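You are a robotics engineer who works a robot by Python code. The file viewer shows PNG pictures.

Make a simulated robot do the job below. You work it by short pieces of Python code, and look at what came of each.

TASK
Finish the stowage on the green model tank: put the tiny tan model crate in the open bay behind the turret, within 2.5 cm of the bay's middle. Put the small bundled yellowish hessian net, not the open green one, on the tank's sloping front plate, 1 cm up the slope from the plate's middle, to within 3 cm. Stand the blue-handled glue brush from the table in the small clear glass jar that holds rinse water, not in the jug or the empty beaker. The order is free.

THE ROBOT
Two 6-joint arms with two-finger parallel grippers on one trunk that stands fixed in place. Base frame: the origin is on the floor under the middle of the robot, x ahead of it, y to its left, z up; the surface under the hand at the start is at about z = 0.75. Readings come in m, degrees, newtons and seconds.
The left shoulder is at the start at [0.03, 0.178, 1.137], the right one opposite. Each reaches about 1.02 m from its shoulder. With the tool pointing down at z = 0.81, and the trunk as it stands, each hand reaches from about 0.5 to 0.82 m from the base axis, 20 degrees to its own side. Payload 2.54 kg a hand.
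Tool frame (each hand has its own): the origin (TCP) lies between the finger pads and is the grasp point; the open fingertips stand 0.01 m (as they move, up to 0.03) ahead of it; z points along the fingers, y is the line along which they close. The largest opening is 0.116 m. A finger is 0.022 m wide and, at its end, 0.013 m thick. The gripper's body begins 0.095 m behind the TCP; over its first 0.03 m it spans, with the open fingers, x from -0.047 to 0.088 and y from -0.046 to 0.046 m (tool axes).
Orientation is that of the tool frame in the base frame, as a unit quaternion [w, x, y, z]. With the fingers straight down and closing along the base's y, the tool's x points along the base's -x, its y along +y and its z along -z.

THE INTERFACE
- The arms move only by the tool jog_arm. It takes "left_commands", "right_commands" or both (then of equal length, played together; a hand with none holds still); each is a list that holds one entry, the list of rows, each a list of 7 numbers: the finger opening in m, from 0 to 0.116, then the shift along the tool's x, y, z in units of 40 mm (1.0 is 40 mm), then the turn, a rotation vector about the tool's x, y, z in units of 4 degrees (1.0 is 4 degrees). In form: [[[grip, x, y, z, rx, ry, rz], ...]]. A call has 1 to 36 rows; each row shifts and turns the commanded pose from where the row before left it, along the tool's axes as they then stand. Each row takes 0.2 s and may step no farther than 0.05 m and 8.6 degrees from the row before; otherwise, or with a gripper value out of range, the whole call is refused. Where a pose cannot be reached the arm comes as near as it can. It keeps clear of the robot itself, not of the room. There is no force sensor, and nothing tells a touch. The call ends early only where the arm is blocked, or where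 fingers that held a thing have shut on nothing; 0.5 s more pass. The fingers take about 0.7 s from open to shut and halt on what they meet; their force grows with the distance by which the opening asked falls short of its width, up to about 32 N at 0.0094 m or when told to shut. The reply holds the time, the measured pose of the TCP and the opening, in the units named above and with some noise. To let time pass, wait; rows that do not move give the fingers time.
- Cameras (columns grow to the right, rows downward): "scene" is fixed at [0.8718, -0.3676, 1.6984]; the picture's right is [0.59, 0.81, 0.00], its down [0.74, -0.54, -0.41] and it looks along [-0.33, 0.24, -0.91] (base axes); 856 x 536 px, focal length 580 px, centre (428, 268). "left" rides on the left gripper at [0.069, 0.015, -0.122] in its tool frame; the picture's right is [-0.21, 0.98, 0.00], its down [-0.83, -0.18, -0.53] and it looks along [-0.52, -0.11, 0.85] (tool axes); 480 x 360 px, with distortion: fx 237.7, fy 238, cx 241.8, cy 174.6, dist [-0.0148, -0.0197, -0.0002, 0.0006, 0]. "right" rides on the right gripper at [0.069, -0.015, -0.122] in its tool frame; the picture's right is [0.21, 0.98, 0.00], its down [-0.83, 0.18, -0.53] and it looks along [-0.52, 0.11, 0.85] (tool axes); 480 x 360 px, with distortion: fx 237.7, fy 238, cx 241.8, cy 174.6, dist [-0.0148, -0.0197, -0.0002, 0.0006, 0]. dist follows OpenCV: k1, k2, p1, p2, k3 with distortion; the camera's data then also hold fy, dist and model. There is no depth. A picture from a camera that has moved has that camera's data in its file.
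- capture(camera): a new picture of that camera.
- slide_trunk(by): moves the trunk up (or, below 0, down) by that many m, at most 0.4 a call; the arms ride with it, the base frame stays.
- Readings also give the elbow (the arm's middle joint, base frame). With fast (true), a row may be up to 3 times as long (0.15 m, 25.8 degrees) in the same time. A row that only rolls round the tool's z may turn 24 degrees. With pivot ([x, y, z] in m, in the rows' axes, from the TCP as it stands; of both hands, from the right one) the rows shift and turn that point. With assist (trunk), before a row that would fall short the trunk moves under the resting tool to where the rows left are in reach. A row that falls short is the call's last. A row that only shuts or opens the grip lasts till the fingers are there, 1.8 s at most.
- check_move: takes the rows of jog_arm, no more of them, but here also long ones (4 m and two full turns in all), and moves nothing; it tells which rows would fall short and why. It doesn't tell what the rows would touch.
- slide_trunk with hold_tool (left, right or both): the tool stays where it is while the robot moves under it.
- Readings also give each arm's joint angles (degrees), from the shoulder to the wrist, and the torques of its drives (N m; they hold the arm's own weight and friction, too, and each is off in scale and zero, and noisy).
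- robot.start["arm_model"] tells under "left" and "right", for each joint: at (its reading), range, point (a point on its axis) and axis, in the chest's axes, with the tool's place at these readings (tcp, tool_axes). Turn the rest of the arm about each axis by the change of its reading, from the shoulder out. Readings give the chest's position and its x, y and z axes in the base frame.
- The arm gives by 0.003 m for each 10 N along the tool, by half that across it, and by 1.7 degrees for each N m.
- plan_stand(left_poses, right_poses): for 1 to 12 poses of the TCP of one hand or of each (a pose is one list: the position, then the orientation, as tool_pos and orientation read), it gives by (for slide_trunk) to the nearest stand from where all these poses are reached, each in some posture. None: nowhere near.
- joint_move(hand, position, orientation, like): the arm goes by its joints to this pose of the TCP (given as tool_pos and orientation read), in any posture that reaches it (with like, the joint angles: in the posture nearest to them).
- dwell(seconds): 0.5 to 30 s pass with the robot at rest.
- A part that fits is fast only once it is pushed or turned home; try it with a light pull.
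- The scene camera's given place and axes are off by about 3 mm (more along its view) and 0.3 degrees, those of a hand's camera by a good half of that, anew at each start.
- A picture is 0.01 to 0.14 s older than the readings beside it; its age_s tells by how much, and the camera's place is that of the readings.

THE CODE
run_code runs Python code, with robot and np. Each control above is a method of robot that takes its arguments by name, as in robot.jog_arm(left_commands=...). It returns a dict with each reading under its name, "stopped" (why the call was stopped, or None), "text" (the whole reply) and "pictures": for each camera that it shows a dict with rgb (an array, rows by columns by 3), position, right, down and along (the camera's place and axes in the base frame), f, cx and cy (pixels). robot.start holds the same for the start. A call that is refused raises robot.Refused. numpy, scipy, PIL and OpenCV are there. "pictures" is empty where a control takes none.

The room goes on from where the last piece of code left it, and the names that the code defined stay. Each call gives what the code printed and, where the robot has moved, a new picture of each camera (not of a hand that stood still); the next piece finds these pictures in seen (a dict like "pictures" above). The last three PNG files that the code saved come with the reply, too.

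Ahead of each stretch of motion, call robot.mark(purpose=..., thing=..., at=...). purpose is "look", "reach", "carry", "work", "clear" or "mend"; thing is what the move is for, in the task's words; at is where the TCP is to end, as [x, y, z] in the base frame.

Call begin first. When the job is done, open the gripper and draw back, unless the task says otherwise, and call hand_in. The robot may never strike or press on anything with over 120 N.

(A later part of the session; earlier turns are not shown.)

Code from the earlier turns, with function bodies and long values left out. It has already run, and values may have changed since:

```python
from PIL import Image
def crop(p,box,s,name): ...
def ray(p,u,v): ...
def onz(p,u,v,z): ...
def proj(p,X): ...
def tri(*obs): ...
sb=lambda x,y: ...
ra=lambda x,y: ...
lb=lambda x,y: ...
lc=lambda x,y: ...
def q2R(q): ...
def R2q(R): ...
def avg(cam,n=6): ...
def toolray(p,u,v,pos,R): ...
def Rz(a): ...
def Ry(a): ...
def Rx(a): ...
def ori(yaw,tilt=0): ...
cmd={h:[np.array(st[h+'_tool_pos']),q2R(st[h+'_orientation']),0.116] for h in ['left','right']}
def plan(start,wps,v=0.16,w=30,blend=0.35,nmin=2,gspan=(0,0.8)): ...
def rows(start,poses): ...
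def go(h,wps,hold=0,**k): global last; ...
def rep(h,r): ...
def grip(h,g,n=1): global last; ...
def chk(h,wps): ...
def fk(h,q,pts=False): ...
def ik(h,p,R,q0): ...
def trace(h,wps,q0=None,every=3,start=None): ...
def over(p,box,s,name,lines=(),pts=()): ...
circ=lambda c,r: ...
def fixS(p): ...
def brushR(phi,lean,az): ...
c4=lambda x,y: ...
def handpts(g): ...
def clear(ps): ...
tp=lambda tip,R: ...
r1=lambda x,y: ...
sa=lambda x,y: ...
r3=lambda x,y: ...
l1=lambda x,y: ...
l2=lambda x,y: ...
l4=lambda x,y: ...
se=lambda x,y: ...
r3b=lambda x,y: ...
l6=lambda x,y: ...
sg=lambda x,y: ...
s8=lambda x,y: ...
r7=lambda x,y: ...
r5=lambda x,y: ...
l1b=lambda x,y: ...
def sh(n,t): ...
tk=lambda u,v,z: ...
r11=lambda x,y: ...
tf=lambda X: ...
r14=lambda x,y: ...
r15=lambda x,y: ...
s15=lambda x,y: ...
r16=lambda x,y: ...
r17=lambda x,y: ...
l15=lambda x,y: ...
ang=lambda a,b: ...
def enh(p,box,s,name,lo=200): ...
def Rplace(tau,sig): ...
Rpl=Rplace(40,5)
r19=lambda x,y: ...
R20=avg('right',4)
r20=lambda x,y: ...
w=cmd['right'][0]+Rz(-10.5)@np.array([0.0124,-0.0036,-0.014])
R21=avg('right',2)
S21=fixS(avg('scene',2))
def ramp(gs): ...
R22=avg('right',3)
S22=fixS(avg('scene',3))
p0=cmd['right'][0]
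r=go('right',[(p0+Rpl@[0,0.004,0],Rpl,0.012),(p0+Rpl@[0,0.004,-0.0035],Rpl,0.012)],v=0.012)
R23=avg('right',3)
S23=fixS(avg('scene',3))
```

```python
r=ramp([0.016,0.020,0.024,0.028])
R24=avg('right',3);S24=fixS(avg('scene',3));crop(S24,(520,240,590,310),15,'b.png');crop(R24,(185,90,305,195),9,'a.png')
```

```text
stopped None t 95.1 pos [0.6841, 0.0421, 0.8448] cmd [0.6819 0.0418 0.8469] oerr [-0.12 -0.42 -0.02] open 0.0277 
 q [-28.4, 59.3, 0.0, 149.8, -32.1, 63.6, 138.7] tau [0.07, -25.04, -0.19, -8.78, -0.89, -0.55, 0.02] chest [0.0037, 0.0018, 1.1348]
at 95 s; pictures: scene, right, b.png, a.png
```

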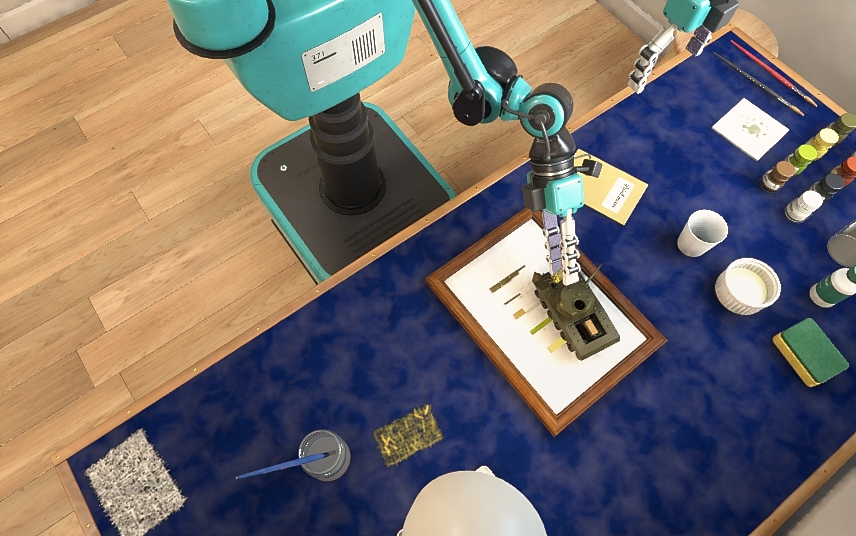

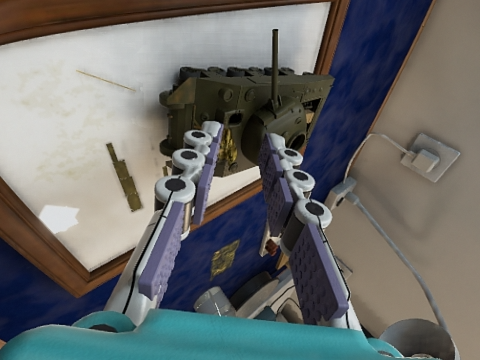

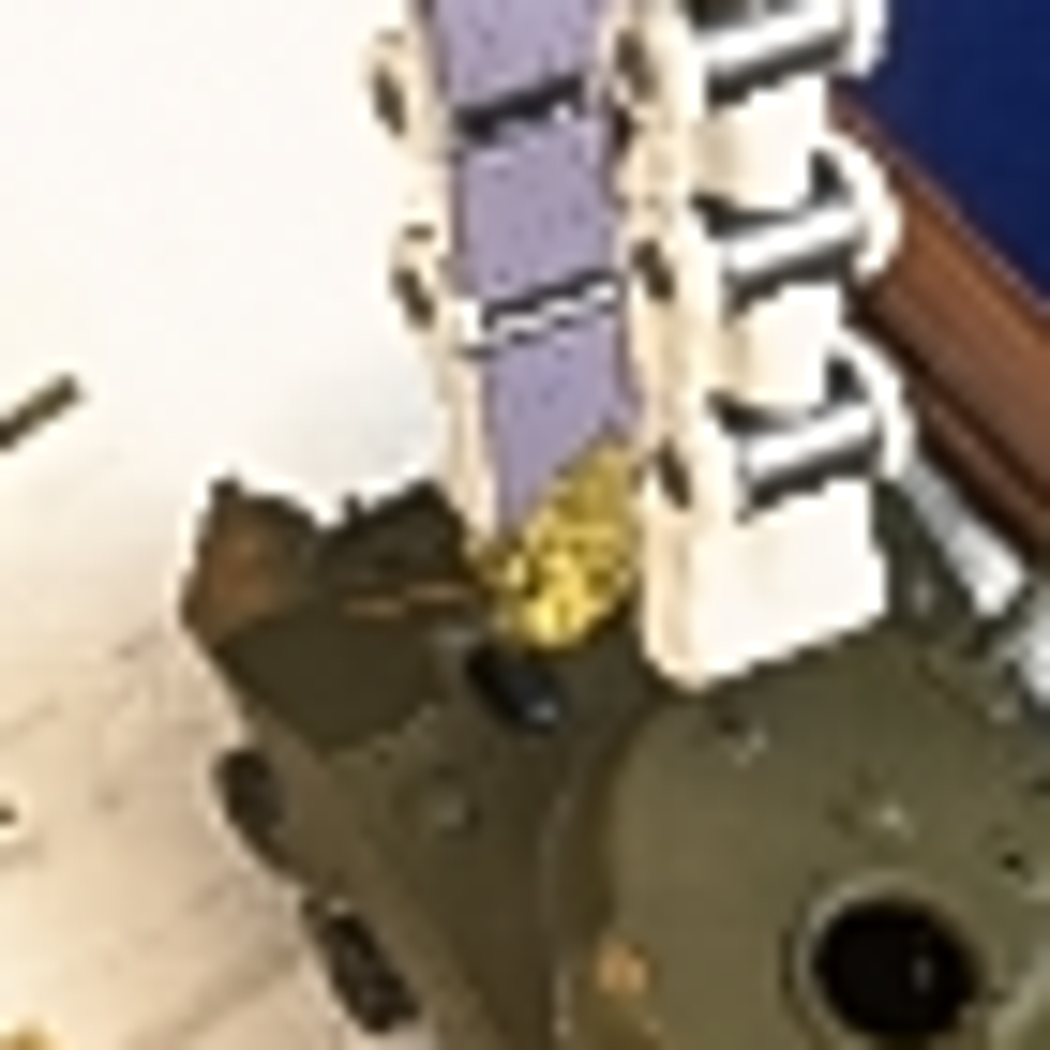

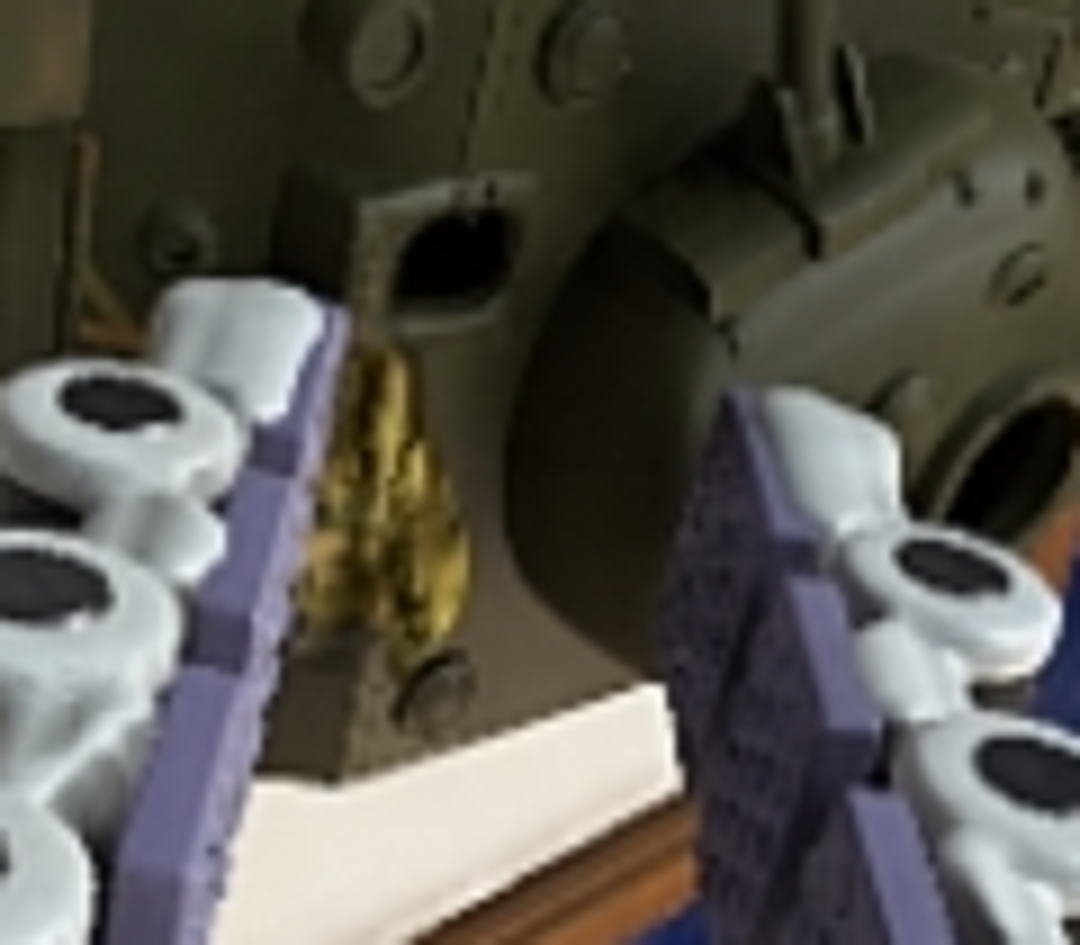

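```python
R25=avg('right',8);S25=fixS(avg('scene',8))
def gam(p,box,s,name,g=0.6):
    a=(np.array(Image.fromarray(p['rgb']).crop(box))/255.)**g*255
    im=Image.fromarray(a.astype(np.uint8));im.resize((im.width*s,im.height*s),Image.LANCZOS).save(name)
gam(R25,(200,110,260,175),16,'a.png');gam(R23,(200,110,260,175),16,'c.png');gam(S25,(540,260,580,295),26,'b.png',0.9)
r24=lambda x,y:(R25,185+x/9,90+y/9);s24=lambda x,y:(S25,520+x/15,240+y/15)
for a,b in [(r24(385,355),s24(620,450)),(r24(405,670),s24(535,640)),(r24(310,615),s24(480,560))]:
    print(tf(tri(a,b)[0]),tri(a,b)[1])
```

```text
[-0.0025  0.0109  0.8191] [0.004, 0.004]
[ 0.0095 -0.0145  0.8209] [0.0021, 0.0021]
[-0.0004 -0.0115  0.8168] [0.0008, 0.0008]
at 95 s; pictures: a.png, c.png, b.png
```

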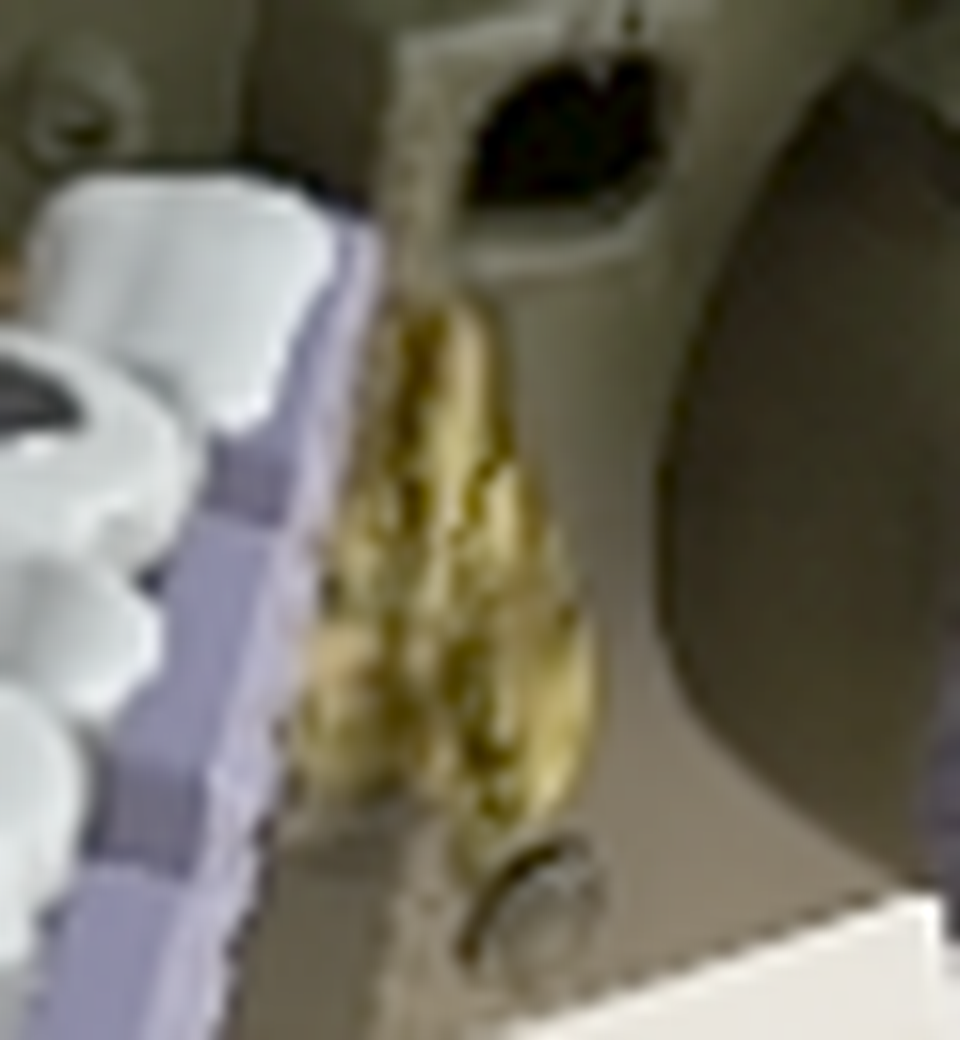

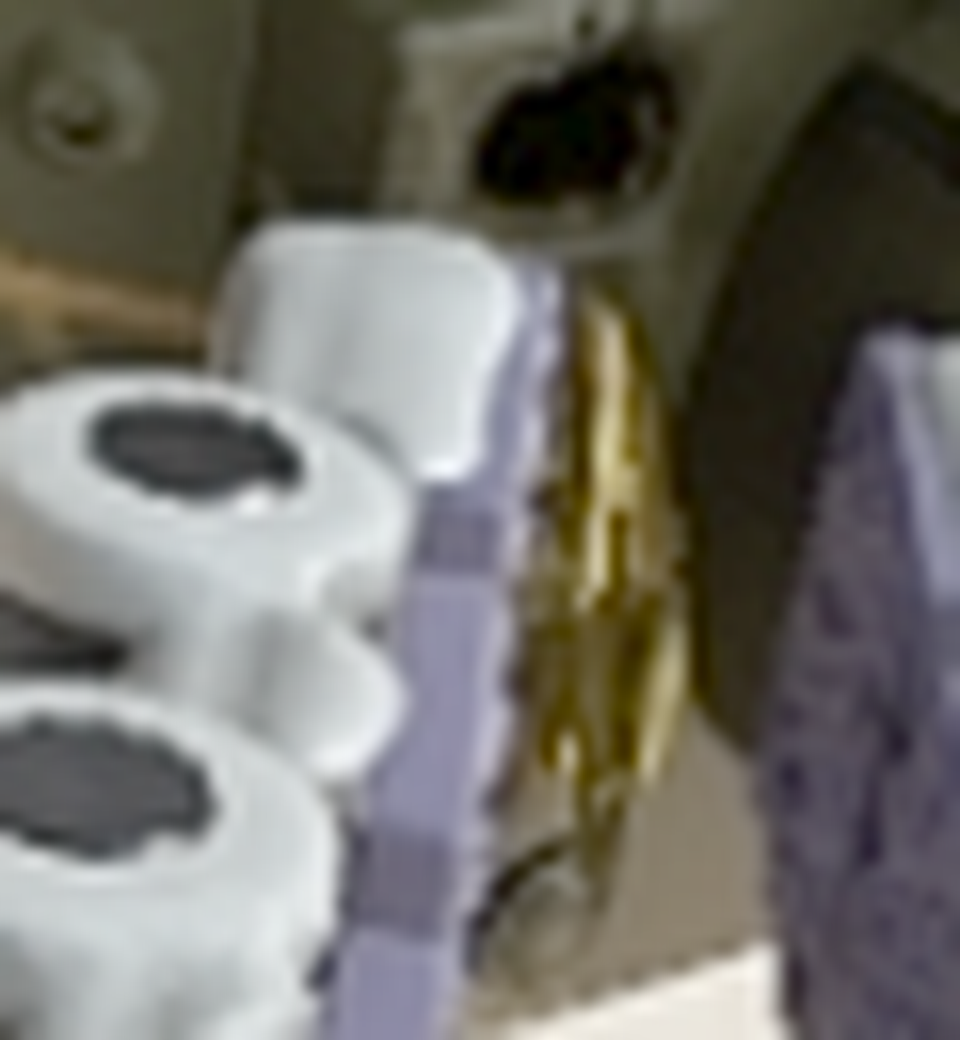

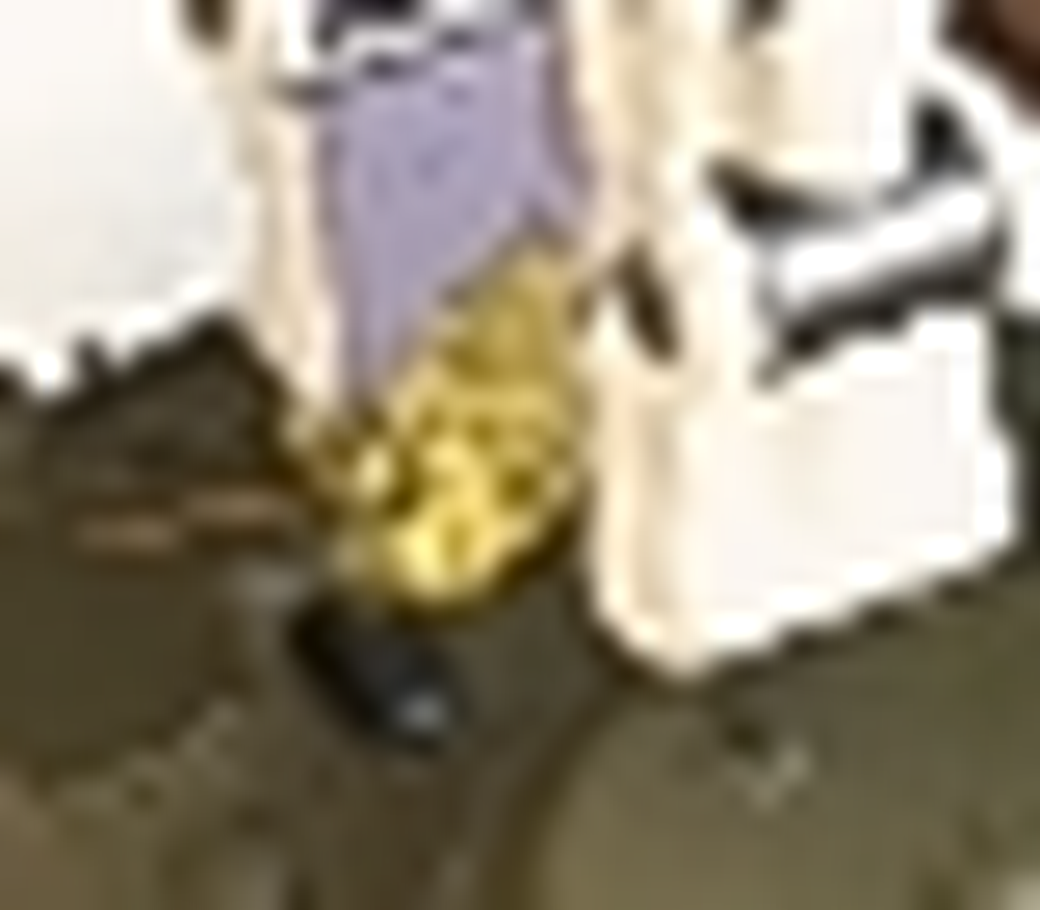

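```python
E=np.array([0,-0.014,0.03])   # lower finger's inner tip edge, tool frame
e0=cmd['right'][0]+Rpl@E
print('edge now (measured)',tf(np.array(r['right_tool_pos'])+Rpl@E),tf(R25['position']-Rpl@[0.069,-0.015,-0.122]+Rpl@E))
Rp2=Rplace(30,4)
e1=e0+Rz(-10.5)@np.array([0.0098,-0.002,0.0046])
robot.mark(purpose='mend',thing="small bundled yellowish hessian net, up the front plate's slope",at=[float(x) for x in e1-Rp2@E])
r=go('right',[(e1-Rp2@E,Rp2,0.028)],v=0.015,w=10)
print('edge',tf(np.array(r['right_tool_pos'])+Rp2@E))
R26=avg('right',5);S26=fixS(avg('scene',5));gam(R26,(195,100,285,185),12,'a.png',0.7);gam(S26,(525,250,595,310),16,'b.png',0.9)
```

```text
edge now (measured) [0.0014 0.0033 0.8129] [0.0019 0.0035 0.8137]
stopped None t 97.2 pos [0.6974, 0.0356, 0.8516] cmd [0.6966 0.0365 0.8525] oerr [-0.2  -0.3   0.22] open 0.0277 
 q [-24.8, 58.3, 0.0, 142.0, -22.2, 68.3, 130.9] tau [0.61, -26.04, -0.16, -9.78, -0.52, -0.5, 0.05] chest [0.0039, 0.0017, 1.1348]
edge [ 0.01   -0.0002  0.8187]
at 97 s; pictures: scene, right, a.png, b.png
```

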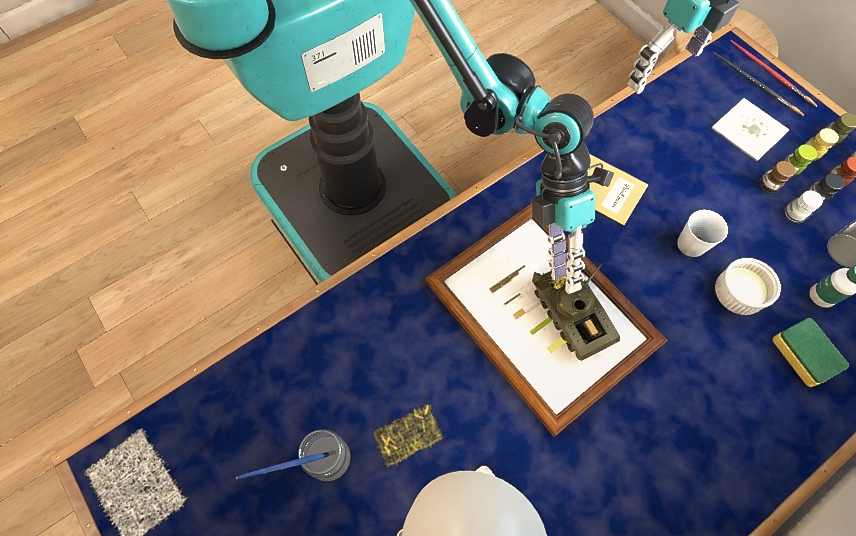

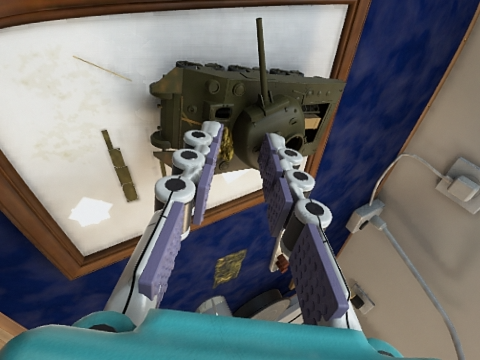

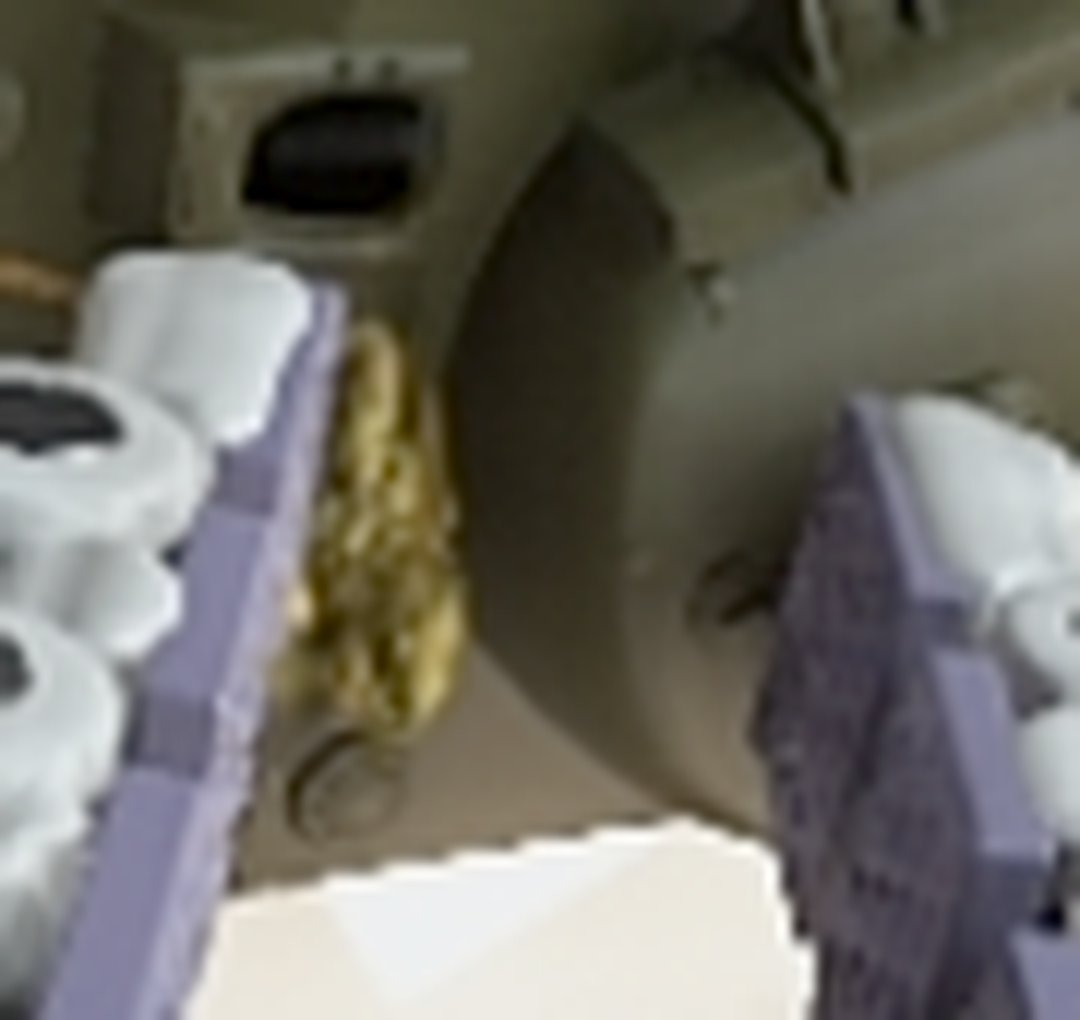

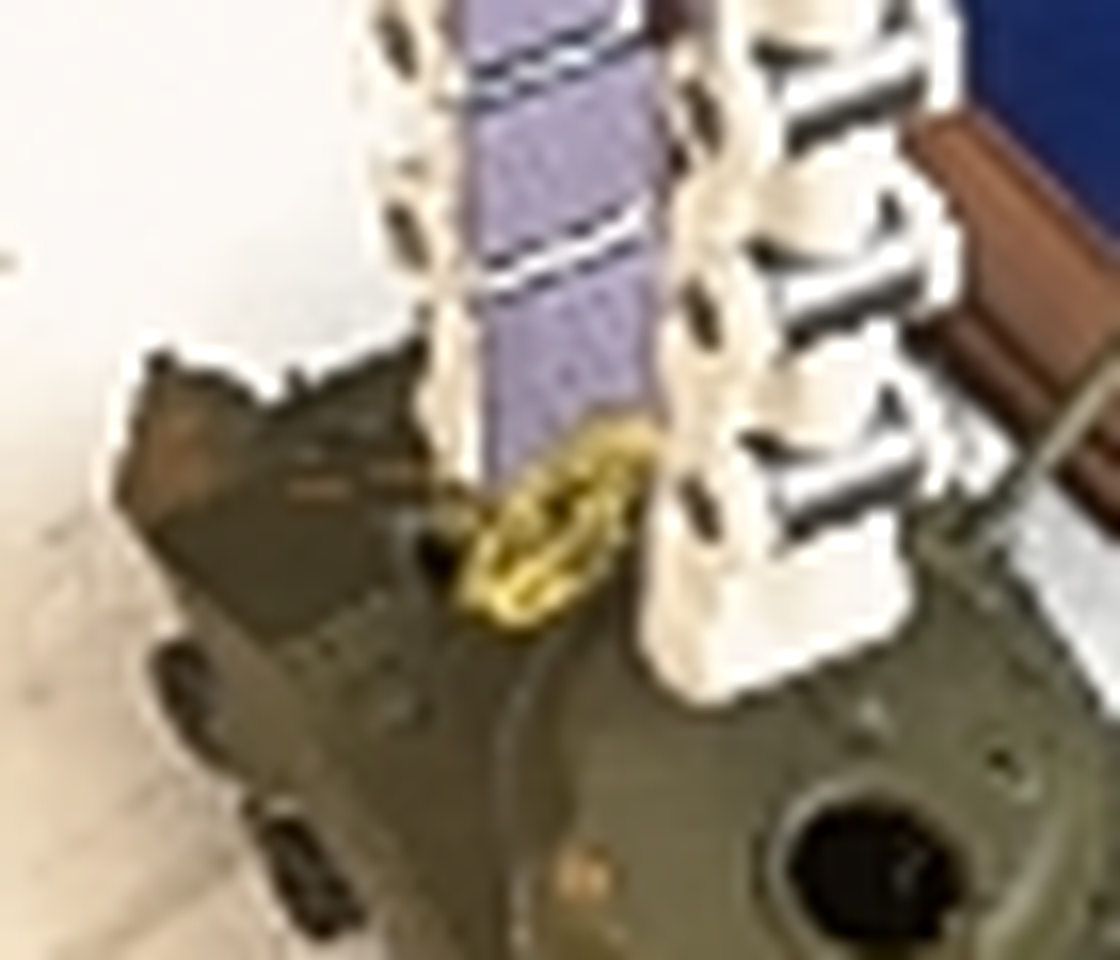

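```python
robot.mark(purpose='clear',thing="small bundled yellowish hessian net",at=[float(x) for x in cmd['right'][0]-0.04*Rp2[:,2]])
r=go('right',[(cmd['right'][0]+Rz(-10.5)@np.array([-0.0055,0,0.0015]),Rp2,0.028)],v=0.012)
print('edge',tf(np.array(r['right_tool_pos'])+Rp2@E))
R27=avg('right',5);S27=fixS(avg('scene',5));gam(R27,(195,100,285,185),12,'a.png',0.7);gam(S27,(525,250,595,310),16,'b.png',0.9)
```

```text
stopped None t 98.4 pos [0.6936, 0.0363, 0.8524] cmd [0.6912 0.0375 0.854 ] oerr [-0.35 -0.28  0.23] open 0.0277 
 q [-25.1, 57.8, 0.0, 142.4, -22.4, 68.4, 131.3] tau [-0.16, -26.29, -0.16, -9.28, -0.66, -0.45, 0.08] chest [0.0038, 0.0017, 1.1348]
edge [ 0.0061 -0.0002  0.8195]
at 98 s; pictures: scene, right, a.png, b.png
```

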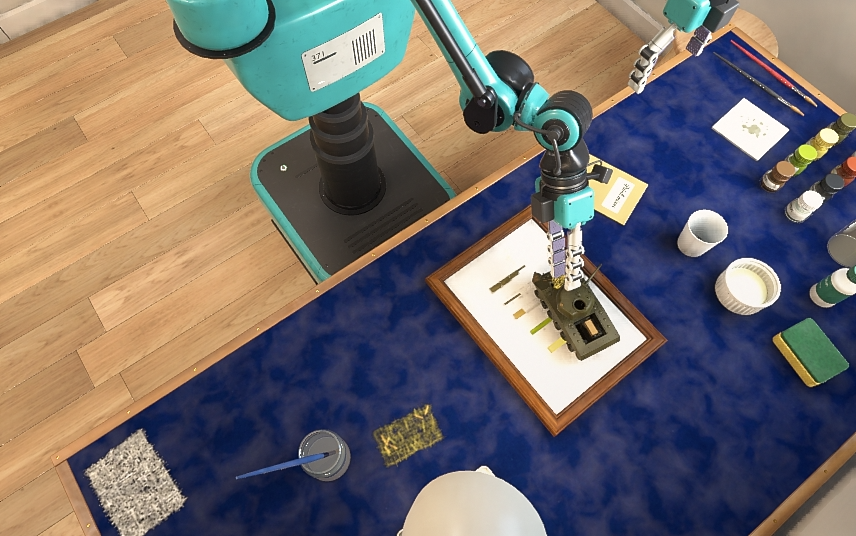

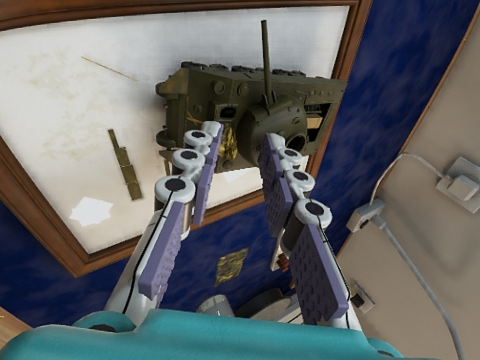

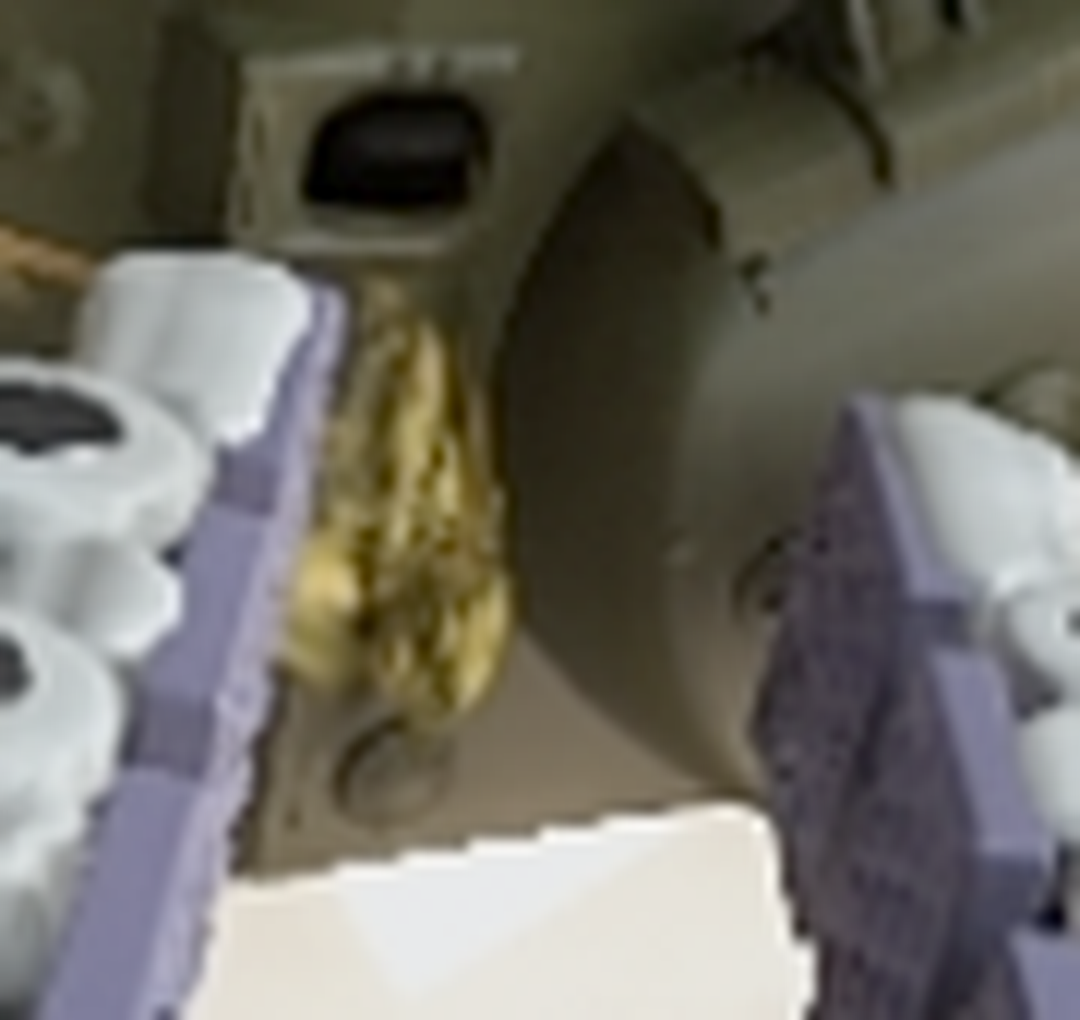

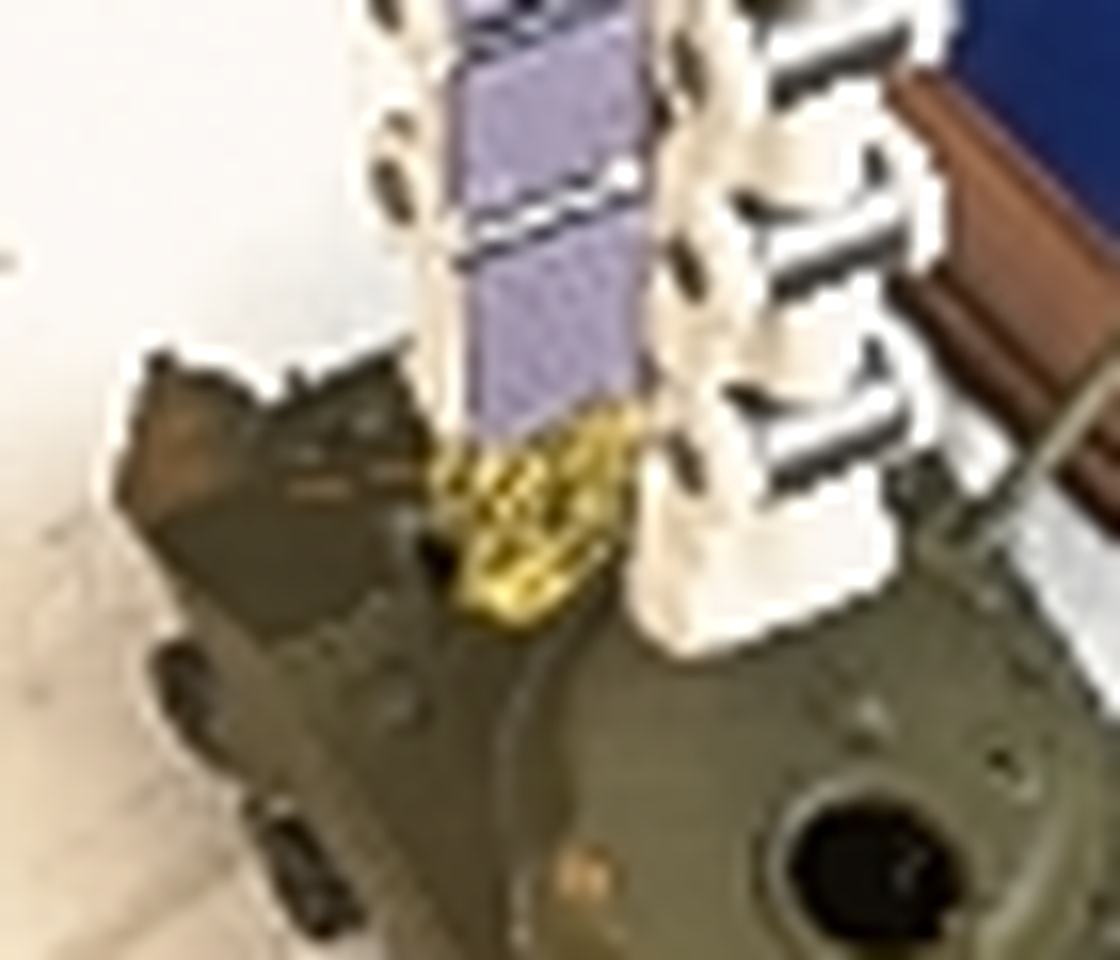

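```python
offR=Rz(-10.5)@np.array([0.0018,0.0,-0.0012])
Rs=Rz(8)@Rplace(0,0)
p0=cmd['right'][0]
wps=[(p0-0.03*Rp2[:,2],Rp2,0.028),(tp(tk(-0.069,0.046,0.835),Rs)-offR,Rs,0.028),(tp(tk(-0.069,0.046,0.785),Rs)-offR,Rs,0.0)]
c=chk('right',wps+[(tp(tk(-0.067,0.03,0.76),Rs)-offR,Rs,0.0)])
if 'every row' in c['text']:
    robot.mark(purpose='clear',thing="small bundled yellowish hessian net",at=[float(x) for x in wps[1][0]])
    r=go('right',wps[:2],v=0.08,w=30)
    R28=avg('right',5);S28=fixS(avg('scene',6));gam(R28,(170,60,380,230),5,'a.png',0.8);gam(S28,(525,250,595,310),16,'b.png',0.9)
```

```text
every row is in reach
stopped None t 101.0 pos [0.6318, 0.0927, 0.8646] cmd [0.6288 0.0931 0.8662] oerr [-0.25 -0.24  0.42] open 0.0277 
 q [-24.4, 58.6, 0.0, 129.3, -0.4, 89.6, 117.3] tau [0.02, -27.27, 0.23, -10.7, 0.23, 0.11, 0.07] chest [0.0039, 0.0017, 1.1348]
at 101 s; pictures: scene, right, a.png, b.png
```

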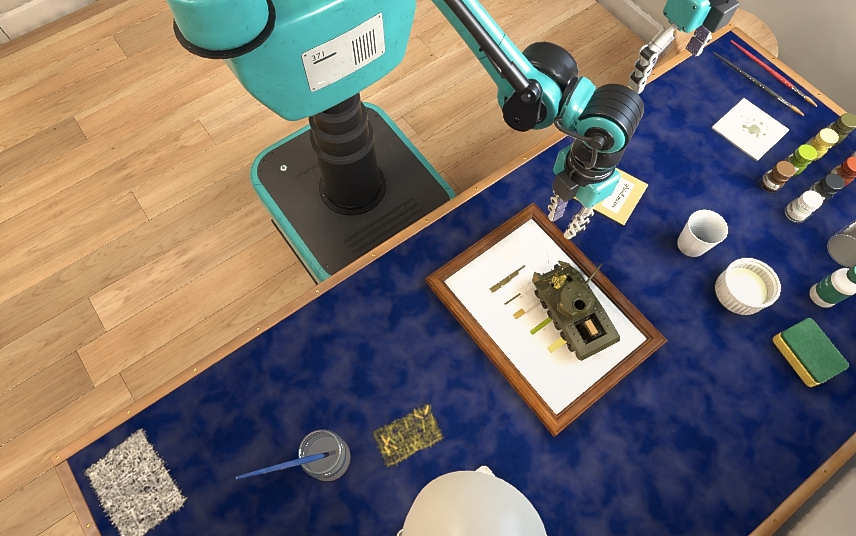

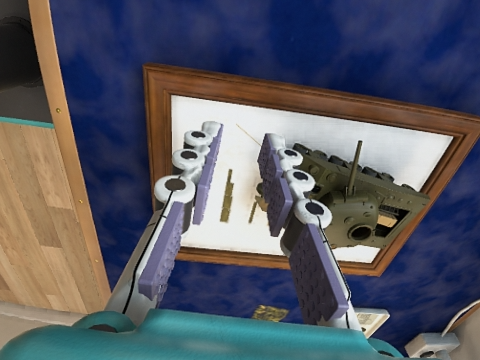

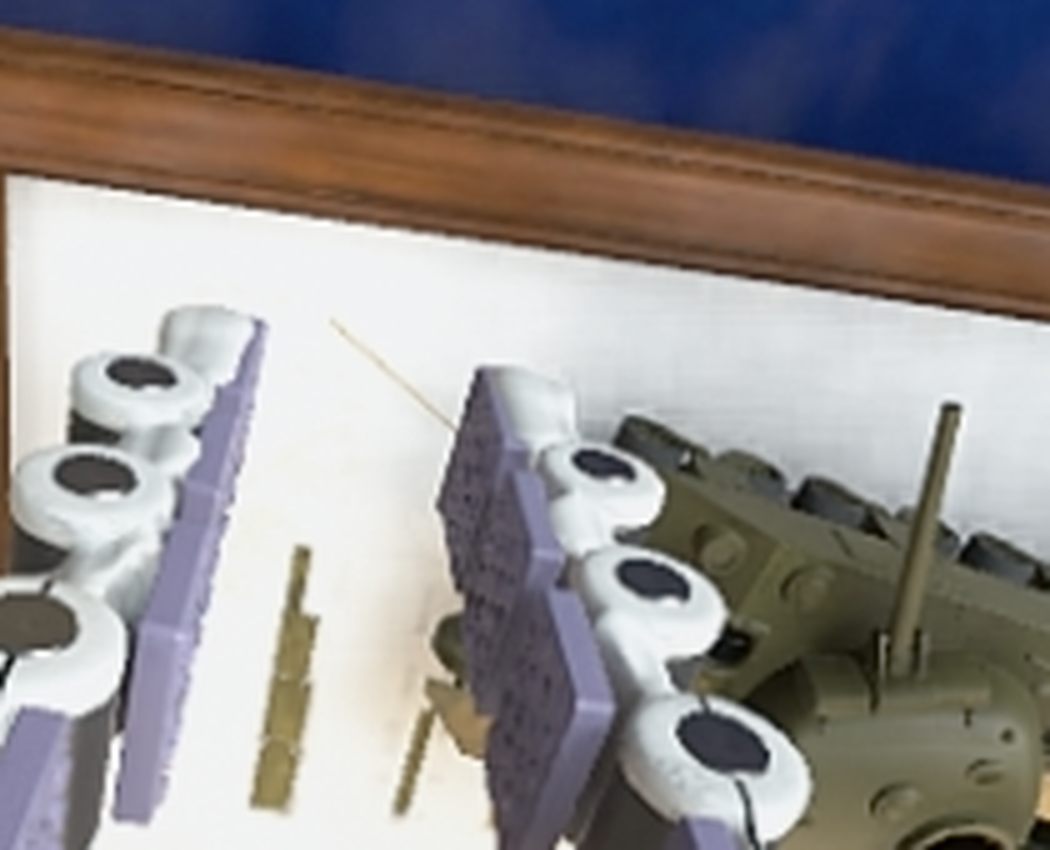

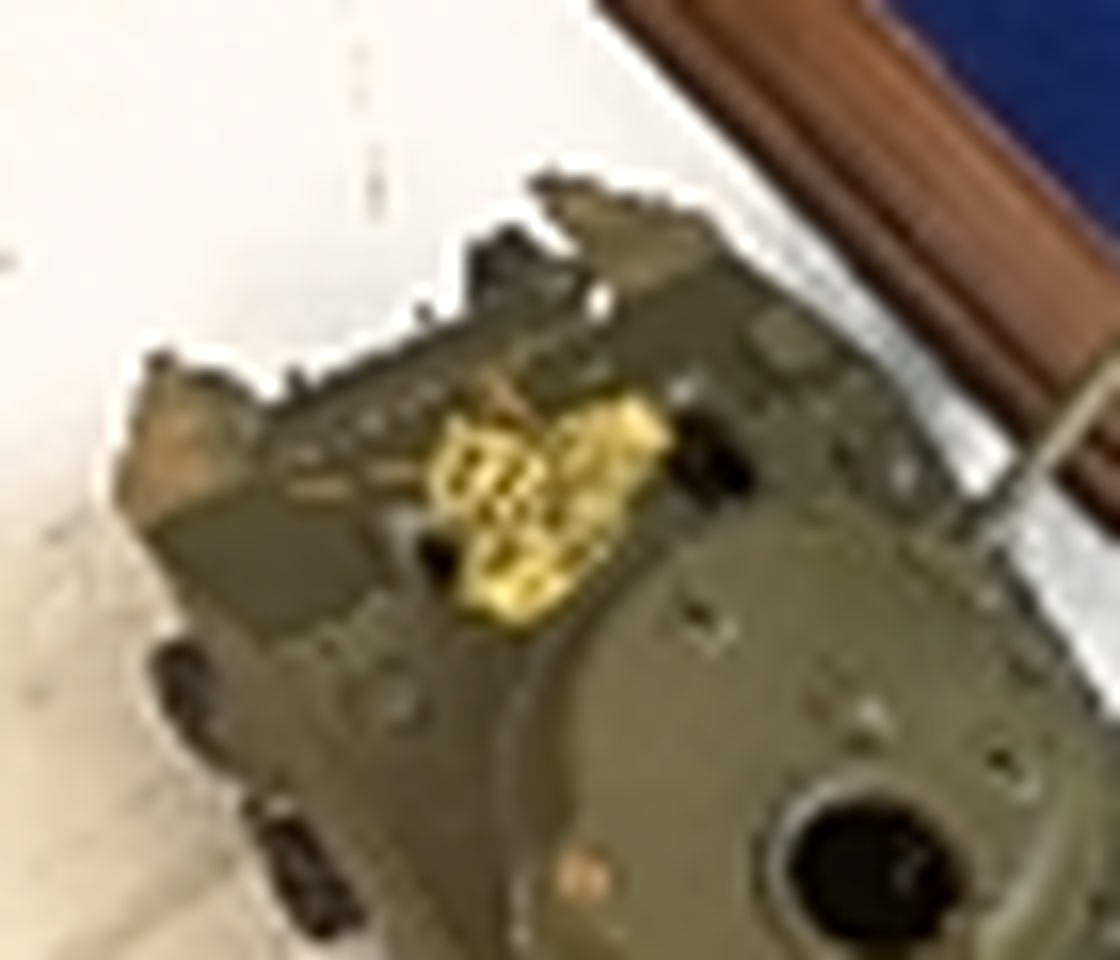

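```python
N=tri((S28,525+540/16,250+510/16),(R27,195+385/12,100+550/12));print('net',tf(N[0]),N[1],'target',[0.007,0,0.808])
r28=lambda x,y:(R28,170+x/5,60+y/5)
for o in [(r28(332,320),r19(853,182)),(r28(332,320),r17(925,172)),((R20,85+175/13,55+215/13),r19(853,182)),((R20,85+855/13,55+465/13),r19(588,497)),(r28(332,320),(R20,85+175/13,55+215/13))]:
    print(tf(tri(*o)[0]),tri(*o)[1])
print('print mark',tf(tri(r28(303,546),r19(212,178))[0]))
print('frame inner',tf(onz(*r28(330,220),0.761)),tf(R28['position']-Rs@[0.069,-0.015,-0.152]),tf(np.array(r['right_tool_pos'])+0.03*Rs[:,2]))
offR=Rz(-10.5)@np.array([0.0022,0.0,-0.0005])
robot.mark(purpose='mend',thing="loose strand on the picture, turned by a finger",at=[float(x) for x in tp(tk(-0.066,0.031,0.7625),Rs)])
r=go('right',[(tp(tk(-0.068,0.046,0.7630),Rs)-offR,Rs,0.0)],v=0.06)
R29=avg('right',4);crop(R29,(170,90,330,220),7,'a.png');print(tf(R29['position']-Rs@[0.069,-0.015,-0.152]),tf(np.array(r['right_tool_pos'])+0.03*Rs[:,2]))
S29=fixS(avg('scene',5));crop(S29,(520,225,590,295),15,'b.png')
```

```text
net [ 0.0113 -0.0065  0.8179] [0.0001, 0.0001] target [0.007, 0, 0.808]
[-0.0689  0.0297  0.7574] [0.0005, 0.0005]
[-0.0686  0.0297  0.7583] [0.0, 0.0]
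[-0.0683  0.0306  0.7544] [0.0002, 0.0002]
[-0.0337  0.0159  0.7546] [0.0, 0.0]
[-0.0686  0.0301  0.7562] [0.0011, 0.0011]
print mark [-0.0572 -0.0227  0.7577]
frame inner [-0.0759  0.0493  0.761 ] [-0.0695  0.0456  0.8346] [-0.0677  0.0461  0.8346]
stopped None t 103.0 pos [0.6321, 0.0921, 0.7958] cmd [0.6294 0.093  0.7935] oerr [ 0.16 -0.    0.42] open 0.0 
 q [-24.2, 67.2, 0.0, 135.1, 0.0, 89.9, 117.1] tau [-1.2, -25.56, -0.05, -8.17, 0.47, 0.51, 0.06] chest [0.0037, 0.0016, 1.1349]
[-0.0674  0.046   0.7646] [-0.0673  0.0456  0.7658]
at 103 s; pictures: scene, right, a.png, b.png
```

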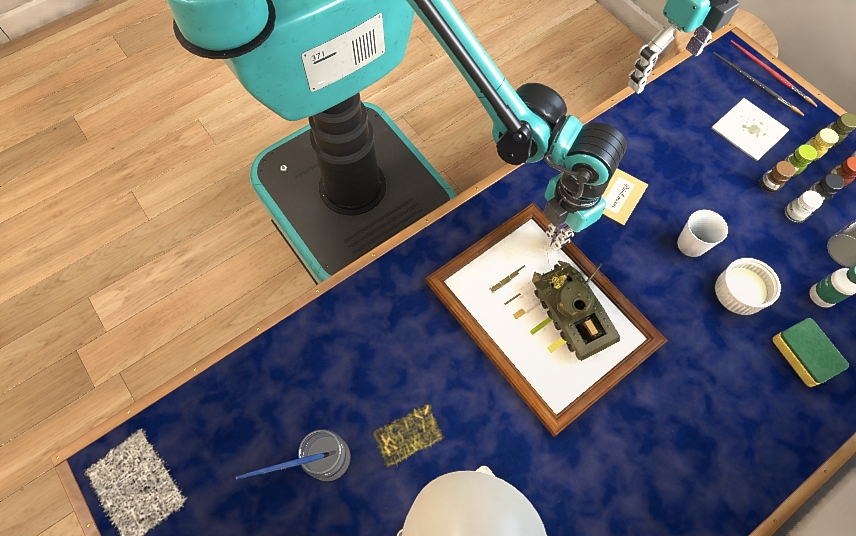

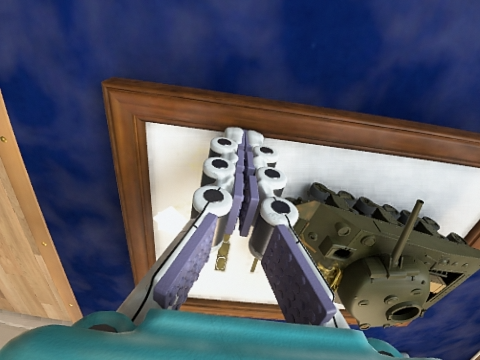

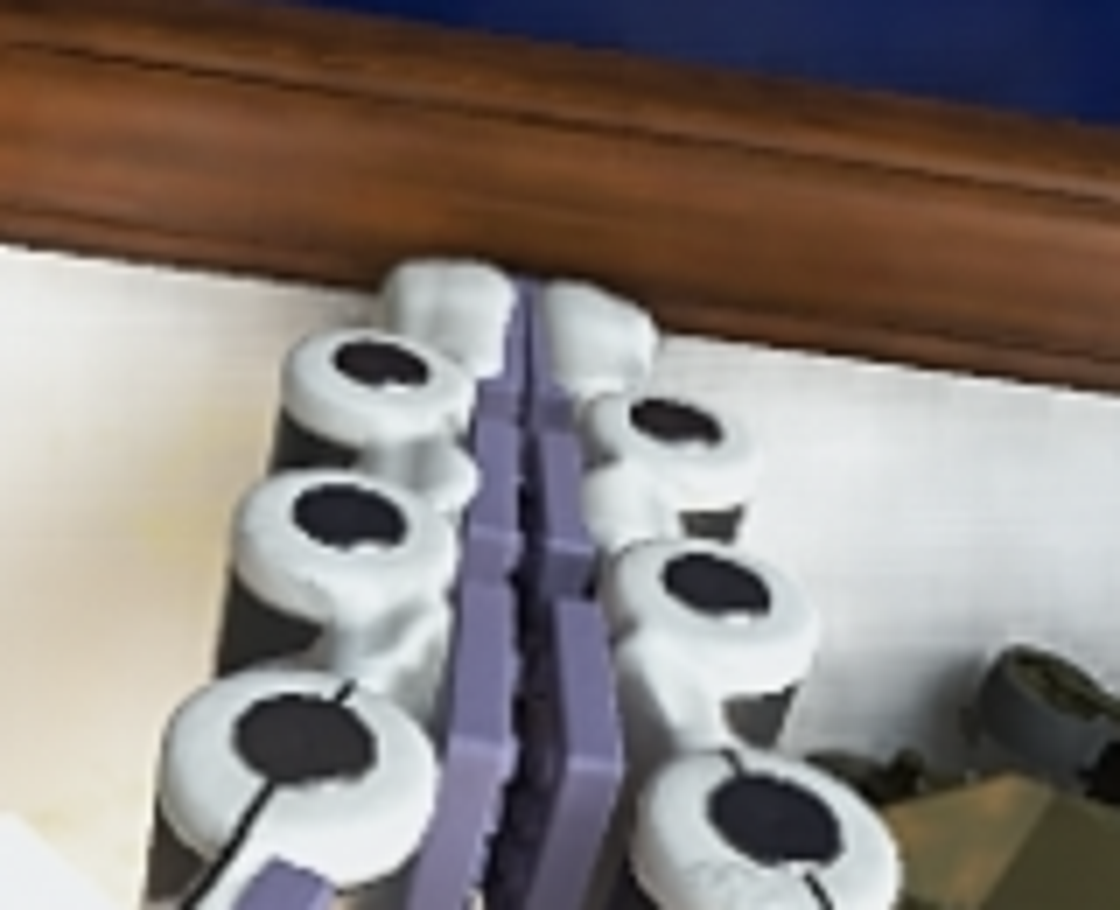

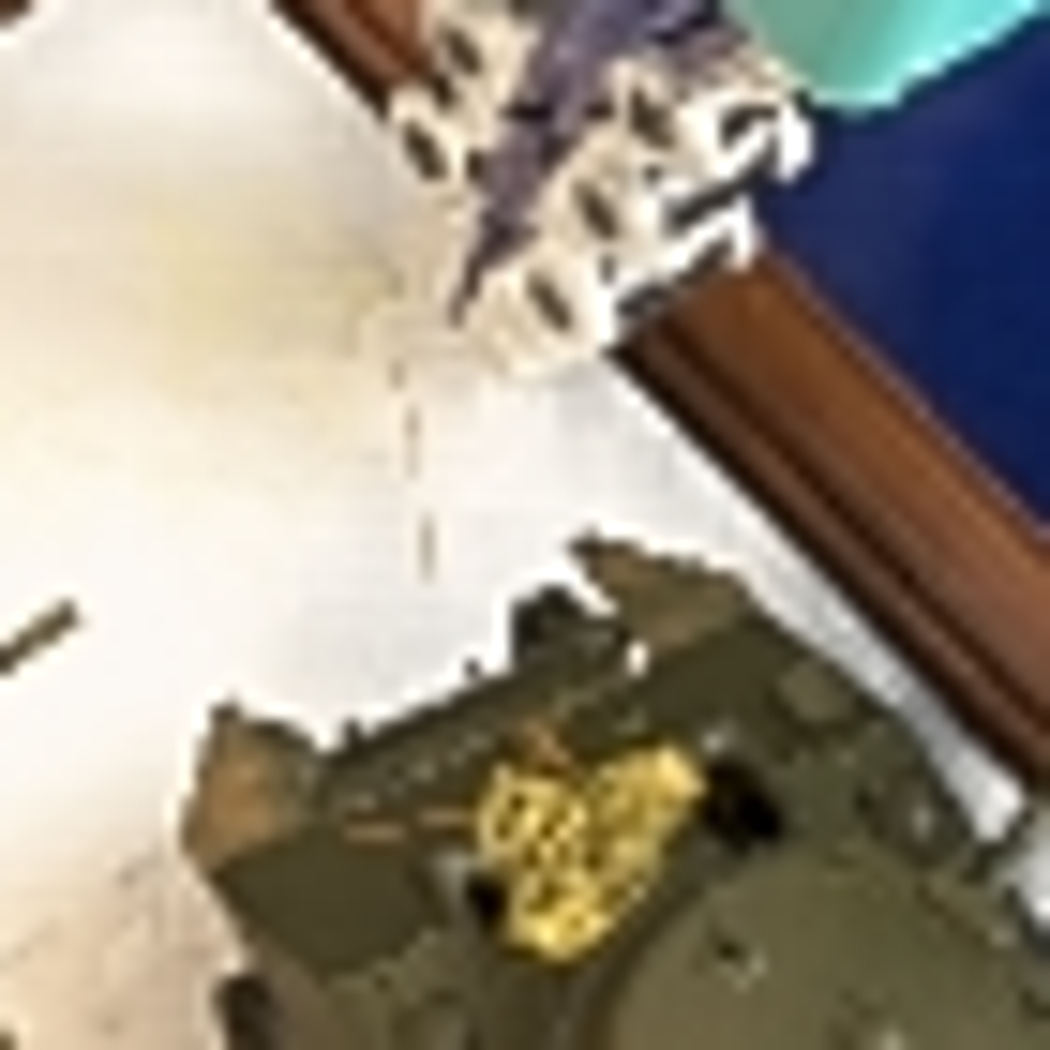

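```python
Rs2=Rz(8)@Rplace(0,-20);Ld=np.array([-0.011,0,0.0304])
offR=Rz(-10.5)@np.array([0.0022,0.0,-0.001])
Rs1=Rz(8)@Rplace(0,-6)
r=go('right',[(tk(-0.065,0.034,0.768)-Rs1@Ld-offR,Rs1,0.0),(tk(-0.064,0.034,0.768)-Rs2@Ld-offR,Rs2,0.0),(tk(-0.064,0.0335,0.7605)-Rs2@Ld-offR,Rs2,0.0)],v=0.02,w=20)
R30=avg('right',4);crop(R30,(170,90,330,220),7,'a.png');print(tf(R30['position']-Rs2@[0.069,-0.015,-0.122]+Rs2@Ld),tf(np.array(r['right_tool_pos'])+Rs2@Ld))
S30=fixS(avg('scene',5));crop(S30,(520,225,590,295),15,'b.png')
```

```text
stopped None t 105.3 pos [0.6329, 0.0796, 0.7934] cmd [0.631  0.0799 0.7938] oerr [-0.21  0.13  0.43] open 0.0 
 q [-16.2, 65.3, 0.0, 142.4, 19.1, 83.3, 107.9] tau [0.06, -26.31, -0.12, -8.88, 0.68, -0.14, 0.12] chest [0.004, 0.0015, 1.1348]
[-0.0627  0.0336  0.7607] [-0.0643  0.0335  0.7611]
at 105 s; pictures: scene, right, a.png, b.png
```

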